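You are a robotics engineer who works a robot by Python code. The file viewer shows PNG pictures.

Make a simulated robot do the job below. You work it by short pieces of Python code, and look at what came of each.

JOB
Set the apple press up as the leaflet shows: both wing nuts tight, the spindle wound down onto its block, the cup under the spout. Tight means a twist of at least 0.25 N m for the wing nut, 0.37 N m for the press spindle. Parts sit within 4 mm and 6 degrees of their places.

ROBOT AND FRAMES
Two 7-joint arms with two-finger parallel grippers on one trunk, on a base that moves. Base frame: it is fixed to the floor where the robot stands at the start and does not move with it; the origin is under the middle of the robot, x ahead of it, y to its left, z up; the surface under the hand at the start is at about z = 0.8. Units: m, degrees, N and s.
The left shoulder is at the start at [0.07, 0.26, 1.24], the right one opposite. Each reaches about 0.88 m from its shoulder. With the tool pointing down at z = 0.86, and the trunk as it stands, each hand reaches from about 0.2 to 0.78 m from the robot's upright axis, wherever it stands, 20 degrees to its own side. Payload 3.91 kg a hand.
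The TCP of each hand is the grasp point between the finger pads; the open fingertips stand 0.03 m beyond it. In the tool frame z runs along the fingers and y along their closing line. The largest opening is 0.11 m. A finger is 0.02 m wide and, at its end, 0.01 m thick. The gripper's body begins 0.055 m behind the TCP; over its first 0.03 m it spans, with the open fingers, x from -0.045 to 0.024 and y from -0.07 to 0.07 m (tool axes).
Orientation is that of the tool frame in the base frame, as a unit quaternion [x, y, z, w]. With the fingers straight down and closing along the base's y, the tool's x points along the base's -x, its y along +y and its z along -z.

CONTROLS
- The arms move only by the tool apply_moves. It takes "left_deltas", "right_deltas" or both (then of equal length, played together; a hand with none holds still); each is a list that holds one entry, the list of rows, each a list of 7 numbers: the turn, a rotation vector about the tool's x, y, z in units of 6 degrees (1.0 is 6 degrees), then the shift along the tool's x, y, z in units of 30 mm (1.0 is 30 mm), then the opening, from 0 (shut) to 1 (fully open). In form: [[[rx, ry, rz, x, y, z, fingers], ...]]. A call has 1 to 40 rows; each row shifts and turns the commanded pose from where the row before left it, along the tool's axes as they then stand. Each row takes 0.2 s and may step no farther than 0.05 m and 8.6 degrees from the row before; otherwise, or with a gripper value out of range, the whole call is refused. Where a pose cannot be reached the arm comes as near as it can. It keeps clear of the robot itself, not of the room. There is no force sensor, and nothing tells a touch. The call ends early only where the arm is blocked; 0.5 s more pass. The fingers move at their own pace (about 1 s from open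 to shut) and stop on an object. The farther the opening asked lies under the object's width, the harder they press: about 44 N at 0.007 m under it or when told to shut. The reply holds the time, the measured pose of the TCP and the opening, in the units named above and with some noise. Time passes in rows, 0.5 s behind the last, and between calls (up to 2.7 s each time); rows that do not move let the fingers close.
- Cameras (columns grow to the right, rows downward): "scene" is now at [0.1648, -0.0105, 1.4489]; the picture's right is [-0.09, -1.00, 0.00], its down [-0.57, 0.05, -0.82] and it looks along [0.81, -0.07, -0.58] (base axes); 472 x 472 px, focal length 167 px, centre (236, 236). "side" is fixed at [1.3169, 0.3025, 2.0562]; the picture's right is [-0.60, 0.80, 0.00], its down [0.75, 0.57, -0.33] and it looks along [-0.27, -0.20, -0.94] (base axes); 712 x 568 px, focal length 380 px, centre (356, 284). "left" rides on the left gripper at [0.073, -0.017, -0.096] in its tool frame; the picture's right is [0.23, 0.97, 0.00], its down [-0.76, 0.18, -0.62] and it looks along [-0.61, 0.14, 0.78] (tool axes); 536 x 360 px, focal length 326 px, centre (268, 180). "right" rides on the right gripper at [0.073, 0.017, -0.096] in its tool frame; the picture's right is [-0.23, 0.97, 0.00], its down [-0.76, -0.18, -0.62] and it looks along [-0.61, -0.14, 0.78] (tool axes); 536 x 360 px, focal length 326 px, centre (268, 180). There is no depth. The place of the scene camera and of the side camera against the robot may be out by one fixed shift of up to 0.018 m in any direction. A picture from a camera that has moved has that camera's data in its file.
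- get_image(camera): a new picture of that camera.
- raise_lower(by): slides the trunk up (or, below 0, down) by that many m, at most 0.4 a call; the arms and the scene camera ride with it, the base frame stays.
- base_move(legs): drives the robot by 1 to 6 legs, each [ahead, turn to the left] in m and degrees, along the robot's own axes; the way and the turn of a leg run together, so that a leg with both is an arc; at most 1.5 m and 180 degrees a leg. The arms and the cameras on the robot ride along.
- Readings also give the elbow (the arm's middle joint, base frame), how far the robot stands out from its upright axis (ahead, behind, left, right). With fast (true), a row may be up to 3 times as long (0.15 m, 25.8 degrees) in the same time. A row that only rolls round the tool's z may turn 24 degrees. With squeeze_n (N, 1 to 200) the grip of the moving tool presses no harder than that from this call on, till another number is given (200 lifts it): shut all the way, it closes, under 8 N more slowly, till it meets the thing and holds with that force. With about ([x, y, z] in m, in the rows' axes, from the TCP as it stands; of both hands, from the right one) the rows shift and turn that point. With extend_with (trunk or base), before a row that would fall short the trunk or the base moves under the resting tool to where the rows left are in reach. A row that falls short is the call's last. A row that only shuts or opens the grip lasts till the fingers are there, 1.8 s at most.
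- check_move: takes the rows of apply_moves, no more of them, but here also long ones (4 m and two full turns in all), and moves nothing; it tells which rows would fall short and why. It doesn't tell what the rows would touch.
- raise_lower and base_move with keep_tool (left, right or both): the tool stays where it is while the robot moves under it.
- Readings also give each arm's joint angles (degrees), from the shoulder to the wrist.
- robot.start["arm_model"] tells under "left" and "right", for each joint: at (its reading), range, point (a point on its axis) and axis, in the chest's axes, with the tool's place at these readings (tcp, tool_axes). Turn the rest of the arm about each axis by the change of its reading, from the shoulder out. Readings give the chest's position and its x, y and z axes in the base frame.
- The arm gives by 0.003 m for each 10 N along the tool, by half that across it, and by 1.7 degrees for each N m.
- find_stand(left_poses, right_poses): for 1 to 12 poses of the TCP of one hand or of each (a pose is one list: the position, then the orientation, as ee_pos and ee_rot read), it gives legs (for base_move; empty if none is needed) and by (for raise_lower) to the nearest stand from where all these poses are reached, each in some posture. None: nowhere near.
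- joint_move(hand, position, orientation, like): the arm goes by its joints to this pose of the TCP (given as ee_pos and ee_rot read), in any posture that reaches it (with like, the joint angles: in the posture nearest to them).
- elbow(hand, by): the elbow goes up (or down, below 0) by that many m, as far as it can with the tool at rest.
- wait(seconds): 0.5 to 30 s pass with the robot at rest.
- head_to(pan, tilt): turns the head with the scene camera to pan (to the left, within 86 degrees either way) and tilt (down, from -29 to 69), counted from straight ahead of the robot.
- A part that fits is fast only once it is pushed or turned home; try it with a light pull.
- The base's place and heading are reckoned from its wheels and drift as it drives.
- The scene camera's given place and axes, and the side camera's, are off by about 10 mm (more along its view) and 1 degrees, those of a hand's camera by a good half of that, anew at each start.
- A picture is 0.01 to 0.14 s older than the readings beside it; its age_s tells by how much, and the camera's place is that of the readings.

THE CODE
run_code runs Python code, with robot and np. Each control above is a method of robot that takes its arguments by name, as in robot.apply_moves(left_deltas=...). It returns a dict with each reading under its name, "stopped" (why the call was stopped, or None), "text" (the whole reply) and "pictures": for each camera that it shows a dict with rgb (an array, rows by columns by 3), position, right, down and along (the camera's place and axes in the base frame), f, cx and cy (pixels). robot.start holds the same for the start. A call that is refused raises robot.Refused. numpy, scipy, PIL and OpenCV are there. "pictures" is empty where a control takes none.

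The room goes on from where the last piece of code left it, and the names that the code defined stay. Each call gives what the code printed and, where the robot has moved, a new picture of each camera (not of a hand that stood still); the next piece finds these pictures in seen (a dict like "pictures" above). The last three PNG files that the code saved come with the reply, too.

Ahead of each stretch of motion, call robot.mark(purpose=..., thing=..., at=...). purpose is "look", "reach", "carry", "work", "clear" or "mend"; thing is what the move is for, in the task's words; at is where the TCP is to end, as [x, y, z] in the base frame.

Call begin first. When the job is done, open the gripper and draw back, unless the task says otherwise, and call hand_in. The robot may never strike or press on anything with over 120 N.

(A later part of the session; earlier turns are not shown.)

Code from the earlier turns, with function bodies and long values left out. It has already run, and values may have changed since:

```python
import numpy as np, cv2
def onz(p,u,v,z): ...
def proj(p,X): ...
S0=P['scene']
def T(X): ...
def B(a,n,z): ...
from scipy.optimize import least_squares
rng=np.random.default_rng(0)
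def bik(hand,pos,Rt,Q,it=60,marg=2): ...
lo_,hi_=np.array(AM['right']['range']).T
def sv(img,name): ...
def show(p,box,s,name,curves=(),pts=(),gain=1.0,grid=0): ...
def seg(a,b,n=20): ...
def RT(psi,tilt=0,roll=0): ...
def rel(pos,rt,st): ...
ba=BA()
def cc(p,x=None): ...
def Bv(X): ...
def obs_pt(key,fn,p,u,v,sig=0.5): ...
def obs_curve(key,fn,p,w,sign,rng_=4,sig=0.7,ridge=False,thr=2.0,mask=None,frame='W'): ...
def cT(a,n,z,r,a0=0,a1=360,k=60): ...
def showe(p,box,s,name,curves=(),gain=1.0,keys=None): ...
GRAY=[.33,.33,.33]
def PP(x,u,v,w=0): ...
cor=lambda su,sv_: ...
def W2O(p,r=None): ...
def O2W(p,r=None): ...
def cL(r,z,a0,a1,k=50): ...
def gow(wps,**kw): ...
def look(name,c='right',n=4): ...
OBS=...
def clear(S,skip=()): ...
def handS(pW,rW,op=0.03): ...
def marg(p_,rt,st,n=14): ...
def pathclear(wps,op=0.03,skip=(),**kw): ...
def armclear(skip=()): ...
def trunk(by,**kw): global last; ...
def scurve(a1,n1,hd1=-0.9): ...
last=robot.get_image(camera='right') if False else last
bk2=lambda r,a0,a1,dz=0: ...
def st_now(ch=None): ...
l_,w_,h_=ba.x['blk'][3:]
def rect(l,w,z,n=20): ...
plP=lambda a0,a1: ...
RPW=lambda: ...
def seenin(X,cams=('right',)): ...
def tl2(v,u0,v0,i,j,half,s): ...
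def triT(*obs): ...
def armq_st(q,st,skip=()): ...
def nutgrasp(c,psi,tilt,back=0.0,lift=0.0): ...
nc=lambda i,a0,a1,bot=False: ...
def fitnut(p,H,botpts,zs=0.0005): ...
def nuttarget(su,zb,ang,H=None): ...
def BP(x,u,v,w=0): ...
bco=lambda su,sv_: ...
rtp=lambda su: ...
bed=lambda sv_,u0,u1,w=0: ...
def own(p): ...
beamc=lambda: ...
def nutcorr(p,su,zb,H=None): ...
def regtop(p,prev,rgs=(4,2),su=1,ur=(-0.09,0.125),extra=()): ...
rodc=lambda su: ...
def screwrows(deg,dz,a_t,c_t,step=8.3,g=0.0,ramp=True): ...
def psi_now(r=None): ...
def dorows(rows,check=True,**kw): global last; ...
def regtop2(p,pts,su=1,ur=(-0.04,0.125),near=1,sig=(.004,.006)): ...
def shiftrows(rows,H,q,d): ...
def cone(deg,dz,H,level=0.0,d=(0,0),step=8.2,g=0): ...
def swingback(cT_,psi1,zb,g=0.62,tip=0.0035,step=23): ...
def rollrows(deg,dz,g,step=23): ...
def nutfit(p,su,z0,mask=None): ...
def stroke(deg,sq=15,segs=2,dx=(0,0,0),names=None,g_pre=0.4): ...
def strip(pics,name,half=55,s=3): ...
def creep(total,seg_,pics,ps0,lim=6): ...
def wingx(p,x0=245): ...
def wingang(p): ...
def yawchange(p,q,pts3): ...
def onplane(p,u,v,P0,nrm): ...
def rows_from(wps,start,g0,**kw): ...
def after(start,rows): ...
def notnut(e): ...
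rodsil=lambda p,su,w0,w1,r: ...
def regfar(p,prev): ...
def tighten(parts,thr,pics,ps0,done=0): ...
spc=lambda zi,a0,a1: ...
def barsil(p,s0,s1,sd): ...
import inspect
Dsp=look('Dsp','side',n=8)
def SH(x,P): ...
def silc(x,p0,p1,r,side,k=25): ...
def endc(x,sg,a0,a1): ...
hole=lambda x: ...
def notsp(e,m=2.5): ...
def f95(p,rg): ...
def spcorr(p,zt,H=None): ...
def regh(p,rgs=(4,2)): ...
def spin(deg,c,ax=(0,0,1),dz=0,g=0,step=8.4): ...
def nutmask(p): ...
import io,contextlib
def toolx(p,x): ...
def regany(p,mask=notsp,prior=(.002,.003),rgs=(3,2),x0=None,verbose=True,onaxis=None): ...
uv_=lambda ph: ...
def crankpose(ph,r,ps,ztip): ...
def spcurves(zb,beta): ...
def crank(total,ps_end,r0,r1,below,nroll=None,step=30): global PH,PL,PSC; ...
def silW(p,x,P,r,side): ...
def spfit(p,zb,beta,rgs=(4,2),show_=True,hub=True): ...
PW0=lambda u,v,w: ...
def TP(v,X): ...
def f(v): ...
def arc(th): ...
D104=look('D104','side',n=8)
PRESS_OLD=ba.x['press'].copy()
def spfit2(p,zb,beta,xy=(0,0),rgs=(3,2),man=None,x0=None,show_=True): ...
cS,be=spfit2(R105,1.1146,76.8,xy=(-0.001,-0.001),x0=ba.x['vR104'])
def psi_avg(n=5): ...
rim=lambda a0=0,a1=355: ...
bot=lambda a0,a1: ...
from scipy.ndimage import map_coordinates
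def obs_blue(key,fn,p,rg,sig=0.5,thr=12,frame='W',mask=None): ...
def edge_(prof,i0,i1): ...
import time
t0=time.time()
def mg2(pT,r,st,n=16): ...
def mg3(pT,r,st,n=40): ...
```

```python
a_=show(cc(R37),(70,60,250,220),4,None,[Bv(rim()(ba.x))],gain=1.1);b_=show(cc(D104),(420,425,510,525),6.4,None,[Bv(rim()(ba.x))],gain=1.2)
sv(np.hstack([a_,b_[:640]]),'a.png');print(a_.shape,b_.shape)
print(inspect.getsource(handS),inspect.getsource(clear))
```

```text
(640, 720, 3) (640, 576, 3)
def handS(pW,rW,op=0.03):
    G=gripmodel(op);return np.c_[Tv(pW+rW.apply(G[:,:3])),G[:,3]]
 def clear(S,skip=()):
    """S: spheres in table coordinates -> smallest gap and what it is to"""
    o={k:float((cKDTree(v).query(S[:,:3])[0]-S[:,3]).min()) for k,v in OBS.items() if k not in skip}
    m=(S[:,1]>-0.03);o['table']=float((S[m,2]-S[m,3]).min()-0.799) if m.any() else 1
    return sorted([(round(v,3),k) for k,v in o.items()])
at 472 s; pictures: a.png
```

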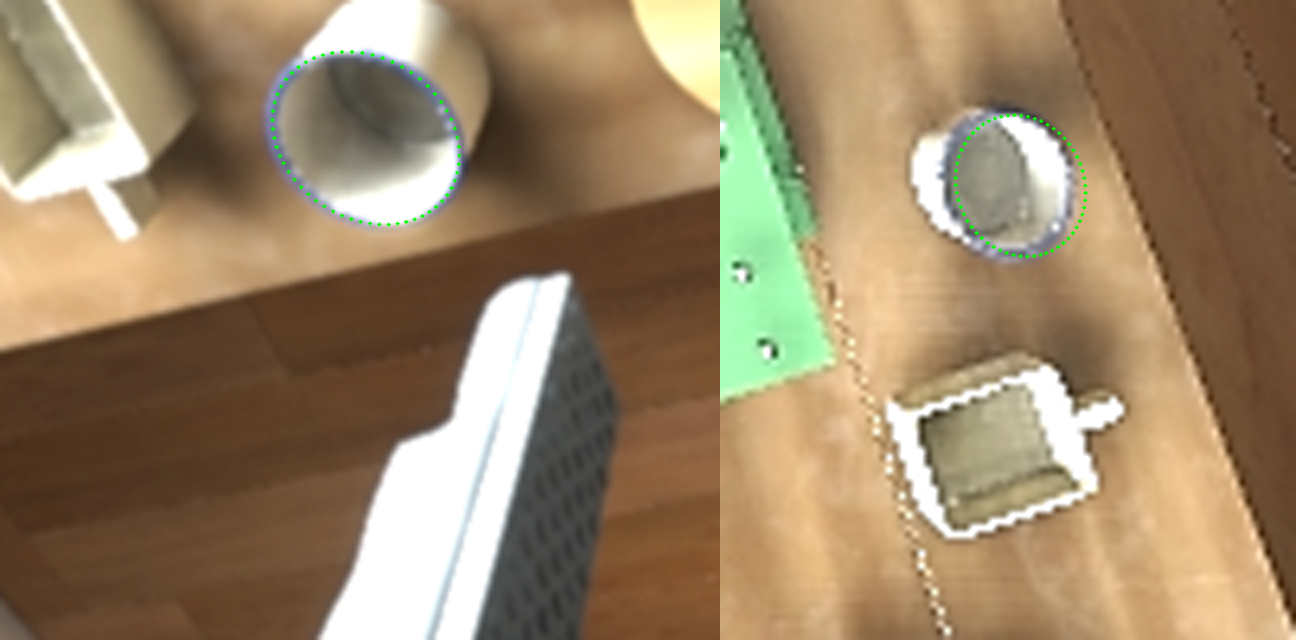

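```python
jb=T(onz(R37,118.75,87,0.799));print(jb,[T(onz(R37,106.75,101.25,z)) for z in(0.835,0.845,0.855)],T(onz(R37,102.5,118.75,0.845)))
gx=np.mgrid[0:0.06:7j,0:0.085:9j,0:0.05:6j].reshape(3,-1).T;OBS['jug']=np.vstack([jb+gx,seg(np.array([jb[0]+0.028,jb[1]-0.025,0.845]),np.array([jb[0]+0.028,jb[1],0.845]),5)])
for k in('basket','rods','board','block','beam','nutA','nutB'): OBS[k]=OBS[k]+[-0.003,-0.004,0]
OBS['spindle']=np.vstack([seg(cS-0.056*uv_(76.8),cS+0.056*uv_(76.8),20)+[0,0,0.006],cT(cS[0],cS[1],1.127,0.0118,k=12)])
OBS['spout']=np.vstack([PP(ba.x,u,np.linspace(-0.117,-0.08,6),w) for u in(-0.016,0,0.016) for w in(0,0.013)])
print('basket obs',OBS['basket'].min(0),OBS['basket'].max(0),'board',OBS['board'].min(0),OBS['board'].max(0))
RC=RT(100,47);CG=np.array([1.416,0.070,0.838])-0.004*uv_(280)
print('at cup',clear(handS(B(*CG),RC,0.082))[:4])
PT=PP(ba.x,0,-0.124,0);PT[2]=0.838;print(PT,'at press',clear(handS(B(*(PT-0.004*uv_(280))),RC,0.075))[:5])
print(mg3(CG,RC,(1.02,-0.5,-0.9,1.41)),mg3(PT,RC,(-0.05,-0.5,-0.9,1.41)),mg3(PT,RC,(0.0,-0.55,-0.9,1.41)),mg3((0.40,0.04,0.97),RC,(0.0,-0.42,0.3,1.41)),st_now())
```

```text
[1.4959 0.1131 0.799 ] [array([1.5019, 0.1097, 0.835 ]), array([1.4955, 0.1128, 0.845 ]), array([1.4892, 0.1159, 0.855 ])] [1.5155 0.0919 0.845 ]
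basket obs [0.153  0.1527 0.9   ] [0.3369 0.3367 0.9888] board [0.1099 0.1597 0.803 ] [0.3799 0.3297 0.867 ]
at cup [(0.017, 'table'), (0.038, 'stoner'), (0.044, 'jug'), (0.216, 'apple')]
[0.2452 0.1207 0.838 ] at press [(0.013, 'board'), (0.017, 'table'), (0.029, 'spout'), (0.032, 'basket'), (0.077, 'block')]
(39, [26, 49, -64, 78, -45, -76, -9]) (45, [29, 61, -87, 87, -38, -69, 5]) (50, [24, 68, -91, 87, -19, -64, -7]) (3, [9, 47, -40, 112, 0, -111, -63]) (np.float64(0.003512296361969345), np.float64(-0.41473141966463645), np.float64(0.23168371530912424), 1.3204)
at 472 s; pictures: none, as the robot has not moved
```

```python
s=st_now(1.41)
for dy,z,t in((0.50,0.94,40),(0.52,0.93,42),(0.50,0.92,45),(0.48,0.95,35)):
    print(dy,z,t,mg3((s[0]+0.42,s[1]+dy,z),RT(100+1.1,t),s))
def drivecheck(legs,pT,rW,op,s,extra=None,skip=()):
    a,l,h=s[0],-s[1],np.radians(s[2]);S=handS(B(*pT),rW,op)
    if extra is not None: S=np.vstack([S,extra])
    P=np.c_[S[:,0]-a,-S[:,1]-l];Rm=lambda t:np.array([[np.cos(t),-np.sin(t)],[np.sin(t),np.cos(t)]]);P=P@Rm(h);o={}
    for L,tt in legs:
        for i in range(20):
            dh=np.radians(tt)/20;a+=L/20*np.cos(h+dh/2);l+=L/20*np.sin(h+dh/2);h+=dh;Q=P@Rm(h).T+[a,l]
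            for v,k in clear(np.c_[Q[:,0],-Q[:,1],S[:,2:]],skip): o[k]=min(o.get(k,9),v)
    return sorted((v,k) for k,v in o.items())[:4]
OBS['cup']=np.vstack([cT(1.416,0.070,z,0.031,k=16) for z in(0.81,0.835,0.858)])
legs=scurve(1.0,-0.49);print(legs,drivecheck(legs,(s[0]+0.42,s[1]+0.50,0.94),RT(101.1,40),0.085,s))
```

```text
0.5 0.94 40 (16, [2, 41, -21, 104, -4, -98, -74])
0.52 0.93 42 (19, [3, 44, -28, 101, 6, -95, -78])
0.5 0.92 45 (14, [22, 48, -70, 96, 60, -100, -103])
0.48 0.95 35 (13, [1, 36, -16, 107, 1, -101, -85])
[[0.5002, 8.74], [0.5002, -9.87]] [(0.049, 'apple'), (0.062, 'cup'), (0.076, 'board'), (0.101, 'stoner')]
at 472 s; pictures: none, as the robot has not moved
```

```python
robot.mark(purpose='clear',thing='press spindle',at=[float(v) for v in W2O(B(0.246,0.243,1.226),RT(233))[0]])
trunk(0.09);look('R110')
robot.mark(purpose='reach',thing='cup',at=[float(v) for v in W2O(B(*CG),RC)[0]])
w1=((0.275,0.135,1.19),RT(228,3),0.6);print(pathclear([w1]))
gow([w1]);look('R111');armclear()
for p,nm in((R110,'a.png'),(R111,'b.png')): showe(p,(0,0,536,290),2.5,nm,[beamc()],gain=1.2)
```

```text
chest 1.4083 None [0.2462 0.2424 1.2257]
[(0.06, 'spindle'), (0.098, 'nutA'), (0.11, 'beam'), (0.113, 'rods')]
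right 5 rows; err mm [ 1.4  0.1 -0.6] deg [-0.09 -0.27 -0.3 ]
t 474.8 stopped None base [-0.0265, -0.2084, 50.5] chest 1.4083
  left T [ 0.5564 -0.7394  1.3169] [-0.024, 0.975, 0.064, 0.211] open 0.1099 q [-33.6, 129.8, 37.6, 119.1, -46.8, 13.4, 108.1]
  right T [0.2578 0.133  1.189 ] [0.655, 0.755, 0.018, -0.018] open 0.0663 q [2.8, 126.6, -37.9, 129.5, -39.4, 10.4, -107.1]
elbow [0.0941 0.1587 1.6196] wrist [0.269  0.1418 1.3794] arm [(0.217, 'spindle'), (0.264, 'nutA')] hand [(0.064, 'spindle'), (0.099, 'nutA'), (0.112, 'beam')]
at 475 s; pictures: scene, right, left, side, a.png, b.png
```

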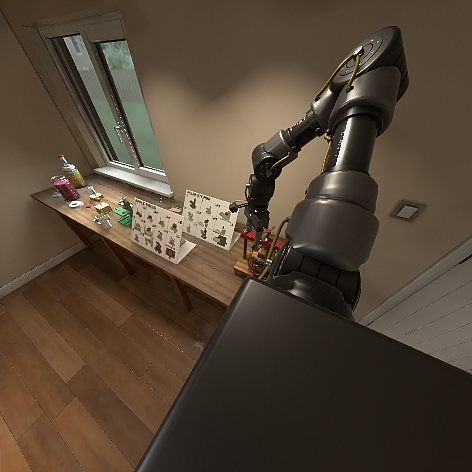

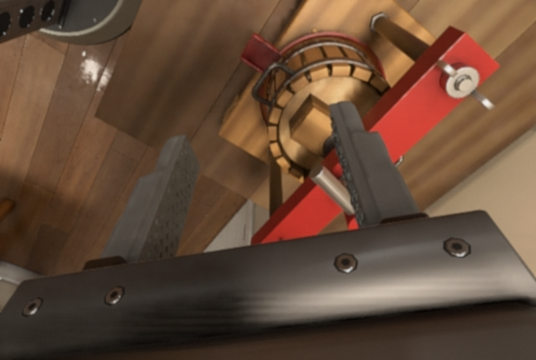

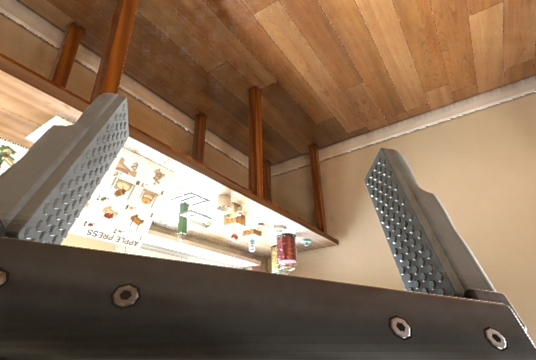

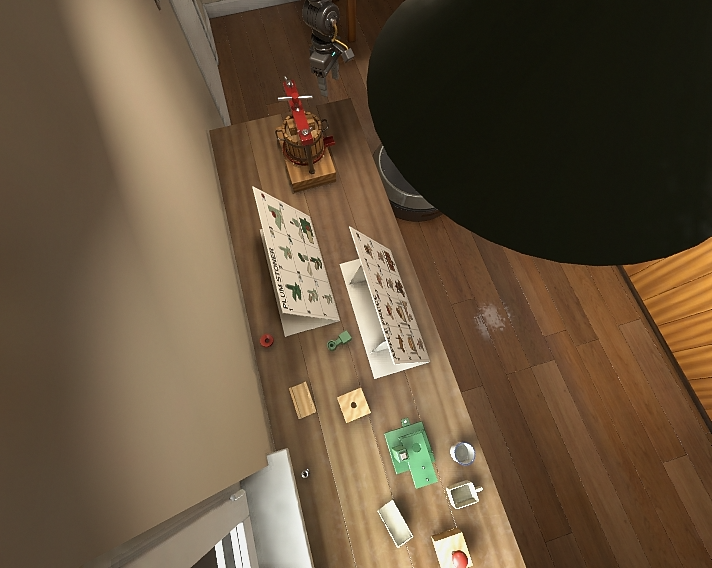

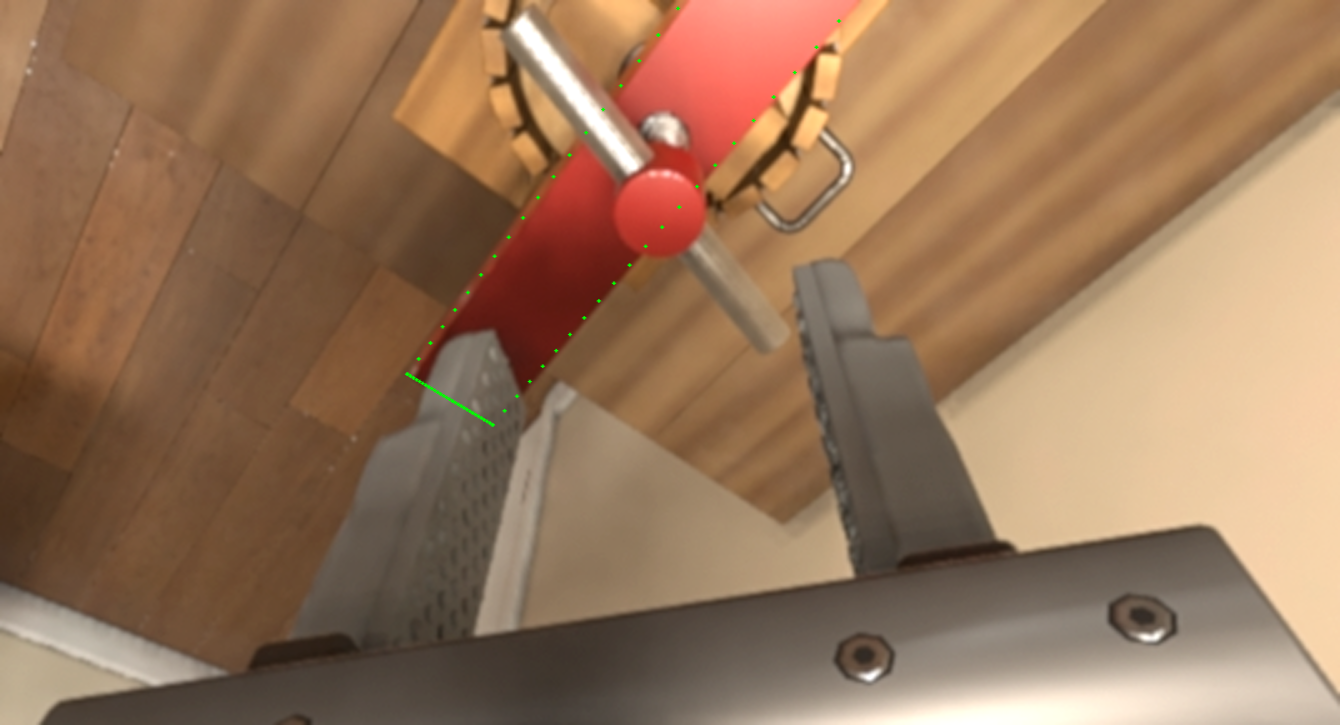

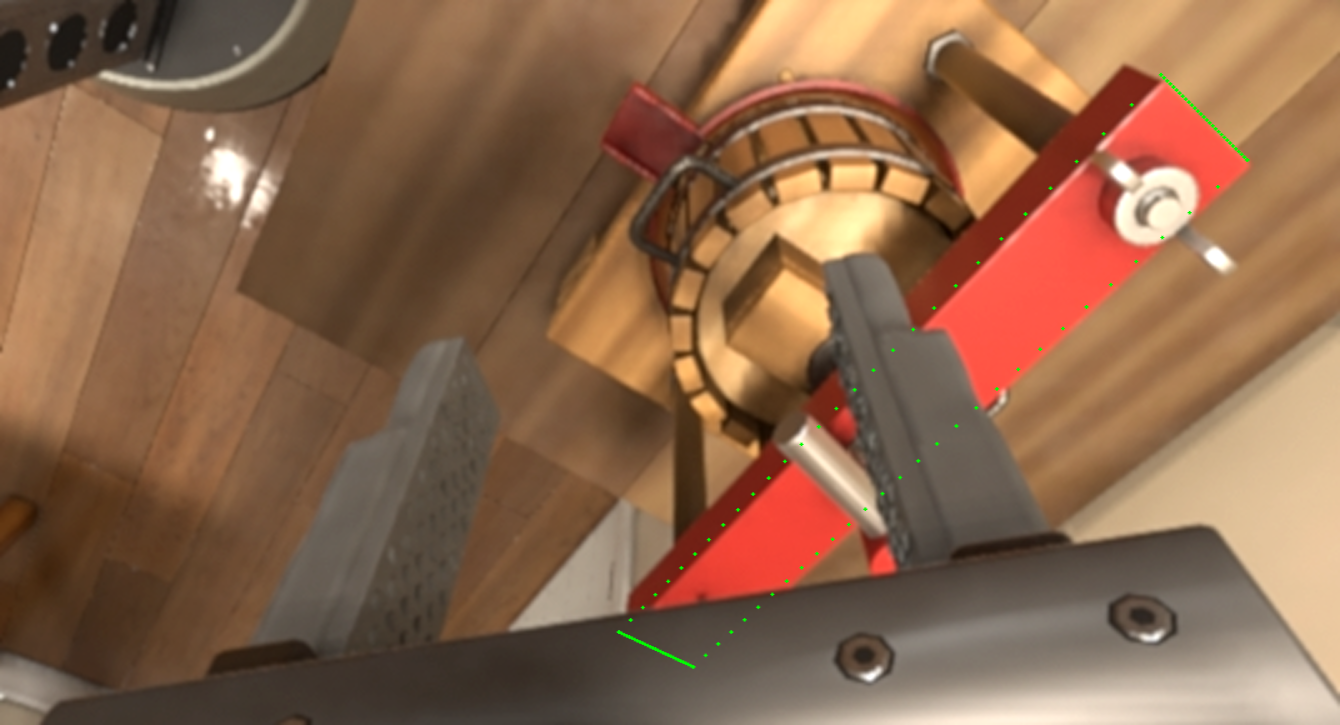

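```python
OLD={k:ba.x[k].copy() for k in('bk2','pl2c','tray2')}
for p in(R110,R111):
    regany(p,mask=lambda e:np.ones(len(e),bool),rgs=(5,3,2),verbose=False,prior=(.003,.005))
obs_pt('c1',cor(-1,-1),R110,394/2.5,117/2.5,0.7);obs_pt('c1',cor(-1,-1),R111,547/2.5,335/2.5,0.7)
obs_pt('rt',rtp(1),R111,1162/2.5,208/2.5,0.7);obs_pt('rb',lambda x:PP(x,0.1083,0,0.002),R111,950/2.5,56/2.5,1.0)
for p in(R110,R111): ba.solve(['v'+p['name']],own(p))
ba.add('bkz',[0,0,0,0.148],[.003,.003,.1,.003])
def BK(x,u,v,w=0):
    b=x['bkz'];u,v,w=np.broadcast_arrays(u,v,w);return PP(x,b[0]+u*np.cos(b[2])-v*np.sin(b[2]),b[1]+u*np.sin(b[2])+v*np.cos(b[2]),b[3]+w)
trim=lambda a0,a1:(lambda x:PP(x,*(cL(x['tray'][3],x['tray'][2]-x['zt'][0],a0,a1)+[*x['tray2'][:2],0]).T))
print(ba.x['tray'],ba.x['zt'])
curves=[beamc(),bk2(0.0689,0,355)(ba.x),bk2(0.0604,0,355)(ba.x),plP(0,355)(ba.x),BK(ba.x,*rect(w_,l_,-0.002,20).T),PP(ba.x,*rect(0.1339,0.084,0,40).T),PP(ba.x,np.linspace(-0.0158,0.0158,10),-0.1169,0.0127)]
showe(R111,(200,0,520,240),4.2,'a.png',curves,gain=1.2,keys=());
```

```text
R110 hole in tool [-0.003   0.0033  0.167 ] tool [0.246  0.2408 1.2334] tilt [-0.28 -0.3 ]
R111 hole in tool [-0.1087  0.0509  0.1187] tool [0.2768 0.1344 1.19  ] tilt [-0.27  2.8 ]
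rms {'be-10@R110': 1.2, 'be-11@R110': 1.4, 'be10@R110': 0.8, 'be11@R110': 0.4, 'c1@R110': 1.3}
rms {'be-10@R111': 0.7, 'be-11@R111': 0.4, 'be10@R111': 0.2, 'be11@R111': 0.2, 'bn1@R111': 0.1, 'c1@R111': 1.0, 'rt@R111': 2.6, 'rb@R111': 0.5}
[0.5253 0.1384 0.8216 0.0814 0.8029 0.0727] [0.7989]
at 475 s; pictures: a.png
```

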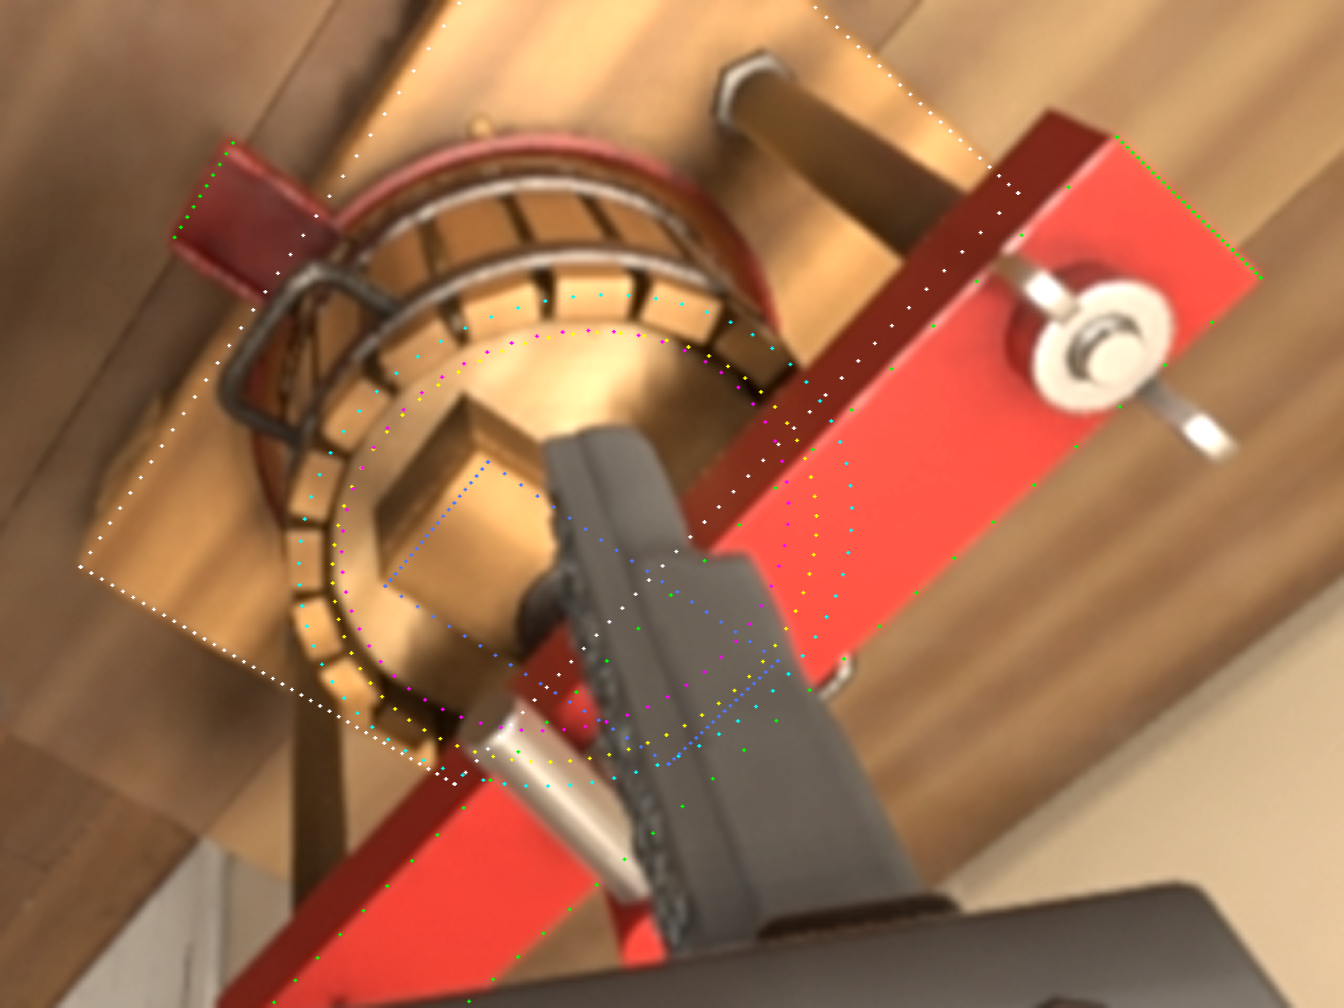

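```python
def polymask(p,sets,m=2):
    hs=[cv2.convexHull(proj(cc(p),Bv(P)).astype(np.float32)) for P in sets]
    return lambda e:np.array([all(cv2.pointPolygonTest(h,(float(a),float(b)),True)<-m for h in hs) for a,b in e])
def occl(p,zb=1.1146,beta=76.8):
    c=np.r_[BP(ba.x,0,0)[:2],zb];u=uv_(beta)
    return polymask(p,[np.vstack([BP(ba.x,*rect(0.1306,0.019,w,4).T) for w in(0,-0.0235)]),np.vstack([c+sg*0.057*u+0.007*np.array(d_) for sg in(1,-1) for d_ in((0,0,1),(0,0,-1),np.cross(u,[0,0,1]),-np.cross(u,[0,0,1]))]),np.vstack([cT(*c[:2],zb+0.0113,0.012,k=16),cT(*c[:2],1.0667,0.012,k=16)])])
fig=[]
for p,box in((R105,(150,0,370,160)),(R109,(150,0,370,160)),(R110,(170,0,390,160)),(R111,(230,20,450,180))):
    fig.append(show(cc(p),box,3,None,[Bv(c) for c in[bk2(0.0689,0,355)(ba.x),bk2(0.0604,0,355)(ba.x),plP(0,355)(ba.x)]],gain=1.3))
sv(np.vstack([np.hstack(fig[:2]),np.hstack(fig[2:])]),'a.png')
pn=ba.x['press'].copy();ba.x['press']=PRESS_OLD.copy();fig=[]
for p,box in((R97,(150,0,370,160)),(R98,(170,0,390,160)),(R99,(170,0,390,160)),(R102,(230,0,450,160))):
    fig.append(show(cc(p),box,3,None,[Bv(c) for c in[bk2(0.0689,0,355)(ba.x),bk2(0.0604,0,355)(ba.x),plP(0,355)(ba.x)]],gain=1.3))
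sv(np.vstack([np.hstack(fig[:2]),np.hstack(fig[2:])]),'b.png');ba.x['press']=pn
```

```text
at 475 s; pictures: a.png, b.png
```

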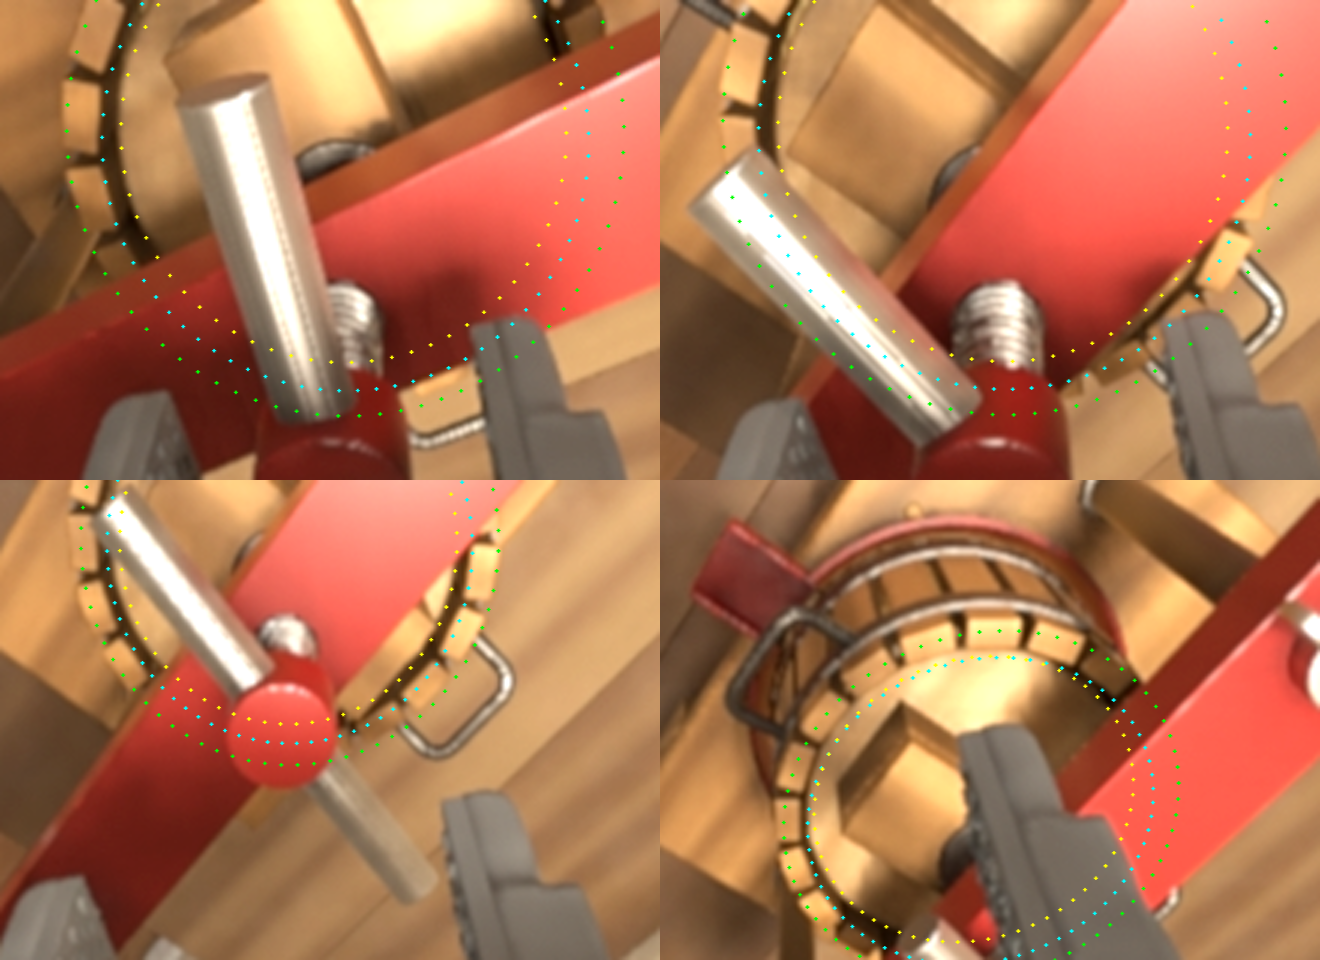

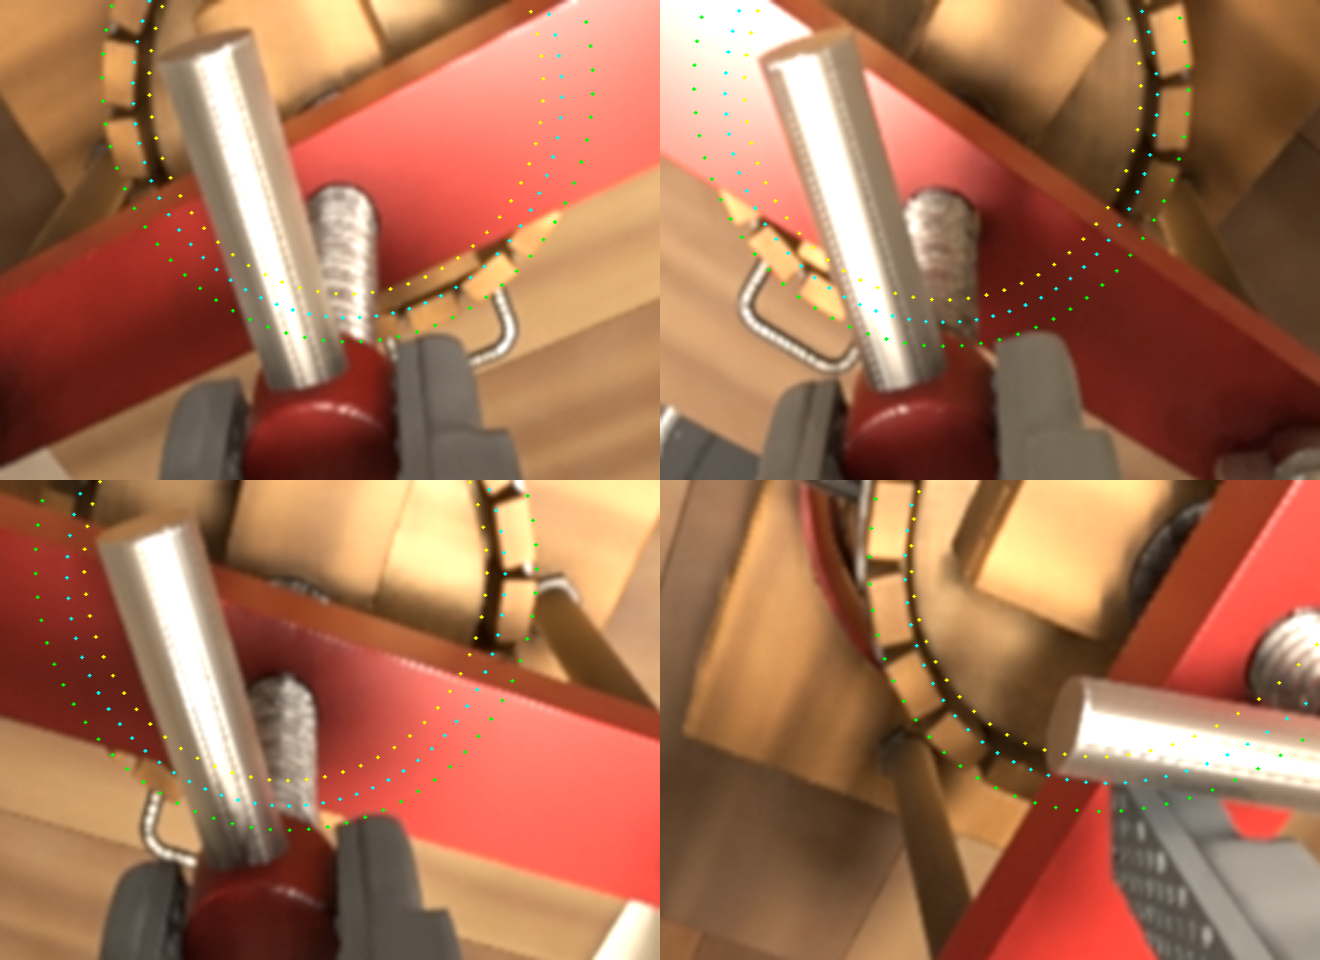

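```python
ba.add('bk2',OLD['bk2'],[.004,.004,.0005,1e-4]);ba.add('pl2c',OLD['pl2c'],[.004,.004,.001])
brd=lambda p0,p1:(lambda x:PP(x,*seg(np.array([*p0,0.]),np.array([*p1,0.]),25).T))
obs_pt('c1',cor(-1,-1),R105,266/2.4,12/2.4,0.7);obs_pt('c1',cor(-1,-1),R109,328/2.4,168/2.4,0.7)
VS=(R105,R109,R110,R111)
for rg in(4,2):
  with contextlib.redirect_stdout(io.StringIO()):
    for p in VS:
        mk=occl(p)
        obs_curve('bko',bk2(0.0689,0,355),p,[1,0.5,0],0,rg,mask=mk,thr=4);obs_curve('bki',bk2(0.0604,0,355),p,[1,0.5,0],0,rg if p is R111 else 1.5,mask=mk,thr=5)
    obs_curve('bd1',brd((-0.1339,-0.08),(-0.1339,-0.02)),R111,[1,0,-1],0,rg);obs_curve('bd2',brd((0.1339,-0.05),(0.1339,0.04)),R111,[1,0,-1],0,rg);obs_curve('bd3',brd((0.03,-0.084),(0.09,-0.084)),R111,GRAY,0,2)
  ba.solve(['bk2']+['v'+p['name'] for p in VS],[k for p in VS for k in own(p) if not k.startswith(('ht','br','man'))],verbose=rg==2)
ba.p('bk2',*['v'+p['name'] for p in VS])
fig=[showe(p,box,3,None,[bk2(0.0689,0,355)(ba.x),bk2(0.0604,0,355)(ba.x)],gain=1.3,keys=('bko','bki')) for p,box in((R105,(150,0,370,160)),(R109,(150,0,370,160)),(R110,(170,0,390,160)),(R111,(230,20,450,180)))]
sv(np.vstack([np.hstack(fig[:2]),np.hstack(fig[2:])]),'a.png')
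```

```text
rms {'be-10@R105': 0.6, 'be-11@R105': 1.6, 'bn-1@R105': 0.7, 'be10@R105': 0.7, 'be11@R105': 0.4, 'c1@R105': 1.5, 'bko@R105': 1.2, 'bki@R105': 0.4, 'be-10@R109': 1.2, 'be-11@R109': 1.7, 'be10@R109': 0.1, 'be11@R109': 0.7, 'c1@R109': 1.5, 'bko@R109': 1.1, 'bki@R109': 0.7, 'be-10@R110': 1.3, 'be-11@R110': 1.3, 'be10@R110': 1.0, 'be11@R110': 0.4, 'c1@R110': 1.5, 'bko@R110': 0.7, 'bki@R110': 0.6, 'be-10@R111': 0.7, 'be-11@R111': 0.6, 'be10@R111': 0.3, 'be11@R111': 0.4, 'bn1@R111': 0.2, 'c1@R111': 1.2, 'rt@R111': 3.4, 'rb@R111': 0.7, 'bko@R111': 0.6, 'bki@R111': 0.6, 'bd1@R111': 0.3, 'bd2@R111': 0.4, 'bd3@R111': 0.2}
bk2 [ 0.0028 -0.0027  0.1199  0.    ] +- [0.0002 0.0002 0.0004 0.0001]
vR105 [ 0.0014 -0.001  -0.0028  0.0017 -0.0032  0.0018] +- [0.0007 0.0005 0.0005 0.002  0.0023 0.0013]
vR109 [ 0.0008 -0.0003  0.0012  0.0014 -0.0044 -0.0008] +- [0.0006 0.0006 0.0007 0.0023 0.0021 0.0016]
vR110 [ 0.0011  0.0003 -0.0062  0.0009 -0.0081  0.0055] +- [0.0011 0.0011 0.001  0.0034 0.0029 0.0022]
vR111 [-0.0004 -0.0042 -0.0003 -0.0058 -0.0036  0.0055] +- [0.0007 0.0004 0.0004 0.0012 0.0018 0.0014]
at 475 s; pictures: a.png
```

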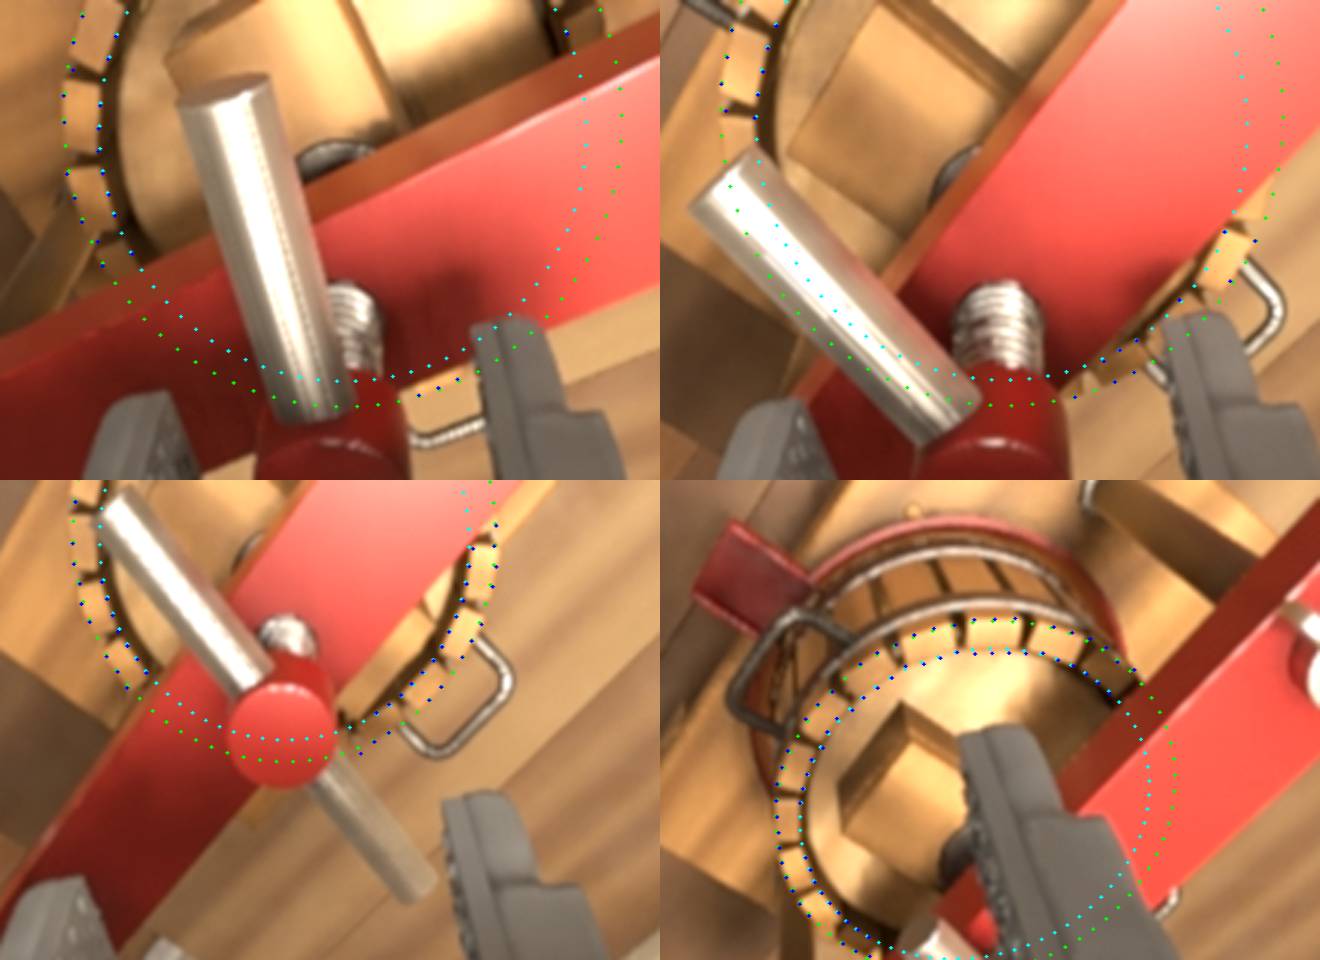

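```python
D111=look('D111','side',n=12)
box=(268,85,345,200)
sv(np.hstack([show(Dsp,box,8,None,gain=1.35),show(D111,box,8,None,gain=1.35)]),'a.png')
from scipy.ndimage import gaussian_filter
G0=gaussian_filter(Dsp['rgb'].astype(float),(0.7,0.7,0));G1=gaussian_filter(D111['rgb'].astype(float),(0.7,0.7,0))
def patchshift(X,uvc,hw,hh):
    P=PRESS_OLD[:2].tolist()+[PRESS_OLD[3]]+np.array(X);J=np.stack([(proj(cc(Dsp),Bv(P+e))-proj(cc(Dsp),Bv(P)))/1e-3 for e in np.eye(3)[:2]*1e-3],1)
    U,V=np.meshgrid(np.arange(-hw,hw+1)+uvc[0],np.arange(-hh,hh+1)+uvc[1]);samp=lambda G,d_:np.stack([map_coordinates(G[...,c],[V+d_[1],U+d_[0]],order=3,mode='nearest') for c in range(3)])
    def f(v): return (samp(G1,J@v[:2]/2e3)*v[2]-samp(G0,-J@v[:2]/2e3)).ravel()
    s=least_squares(f,[-3,-4,1.],loss='soft_l1',f_scale=4,diff_step=1e-2);return s.x[:2].round(1),round(float(s.fun.std()),1)
G0=G0[60:220,250:370];G1=G1[60:220,250:370];o_=np.array([250,60])
for nm,X,uvc,hw,hh in(('board corner R',(0.134,0.084,0),(292,185),4,4),('board corner F',(0.134,-0.084,0),(333,175),3,4),('rod base',(0.108,0,0),(311,172),4,3),('nut +',(0.108,0,0.21),(304,133),3,3),('beam end',(0.13,0,0.19),(306,142),6,3),('nut -',(-0.108,0,0.21),(288,84),5,4),
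  ('spout',(0,-0.11,0.005),(329,141),5,4),('tray',(0.08,0,0.02),(300,163),8,2),('basket staves',(0.065,0.02,0.07),(299,154),6,4),('basket rim rear',(0.01,0.065,0.12),(284,128),3,8),('basket rim front',(0.02,-0.065,0.12),(316,128),3,7),('handle front',(0,-0.09,0.12),(323,125),4,6),('handle rear',(0,0.09,0.12),(277,135),3,5),('block rear',(0,0.04,0.14),(291,127),4,6)):
    print(nm,*patchshift(X,np.array(uvc)-o_,hw,hh))
```

```text
board corner R [-2.5 -3.9] 5.7
board corner F [-3.2 -3.9] 3.8
rod base [-3.1 -4.9] 4.5
nut + [-3.2 -4.2] 7.2
beam end [-3.8 -2.3] 7.7
nut - [-2.9 -3.4] 7.7
spout [-2.8 -6.1] 12.4
tray [-4.  -0.5] 8.9
basket staves [ 0.1 -8. ] 4.4
basket rim rear [-2.3 -6.6] 13.3
basket rim front [-1.6 -6.9] 12.2
handle front [-2.3 -8.7] 9.2
handle rear [-0.2 -5.5] 9.4
block rear [-1.1 -7. ] 11.7
at 475 s; pictures: a.png
```

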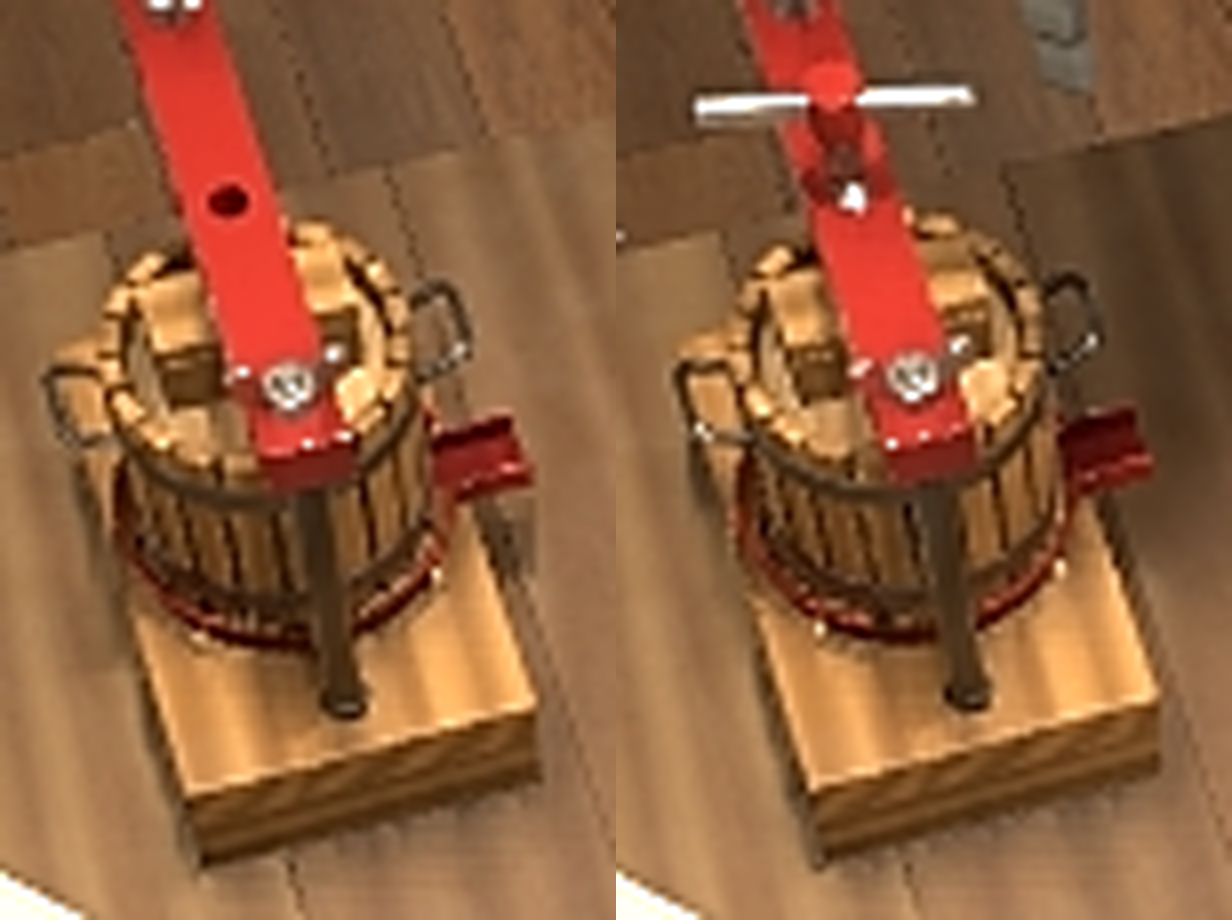

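```python
print('grid',ba.x['grid'],'bk',ba.x['bk'],'tray',ba.x['tray'],'bkh',ba.x['bkh'])
look('R112',n=12);ba.add('vR112',np.zeros(6),[.003]*3+[.005]*3);ba.x['vR112']=ba.x['vR111'].copy()
trr=lambda r,z,a0,a1:(lambda x:PP(x,*(cL(r,z,a0,a1)+[*x['tray2'][:2],0]).T))
a_=show(cc(R112),(230,15,400,150),7.5,None,[Bv(c) for c in[trr(0.0814,0.0227,-150,40)(ba.x),PP(ba.x,np.linspace(-0.0158,0.0158,10),-0.1169,0.0127),PP(ba.x,[0.0572,-0.0572],-0.0572,0.0112)]],gain=1.5)
sv(a_,'a.png');sv(show(cc(R112),(230,15,400,150),7.5,None,gain=1.7),'b.png')
```

```text
grid [0.0011 0.0007 0.0118] bk [ 1.3676  0.3657  0.9082  0.0689  0.0604  0.8856 -0.1084] tray [0.5253 0.1384 0.8216 0.0814 0.8029 0.0727] bkh [0.0918 0.8964 0.018 ]
at 475 s; pictures: a.png, b.png
```

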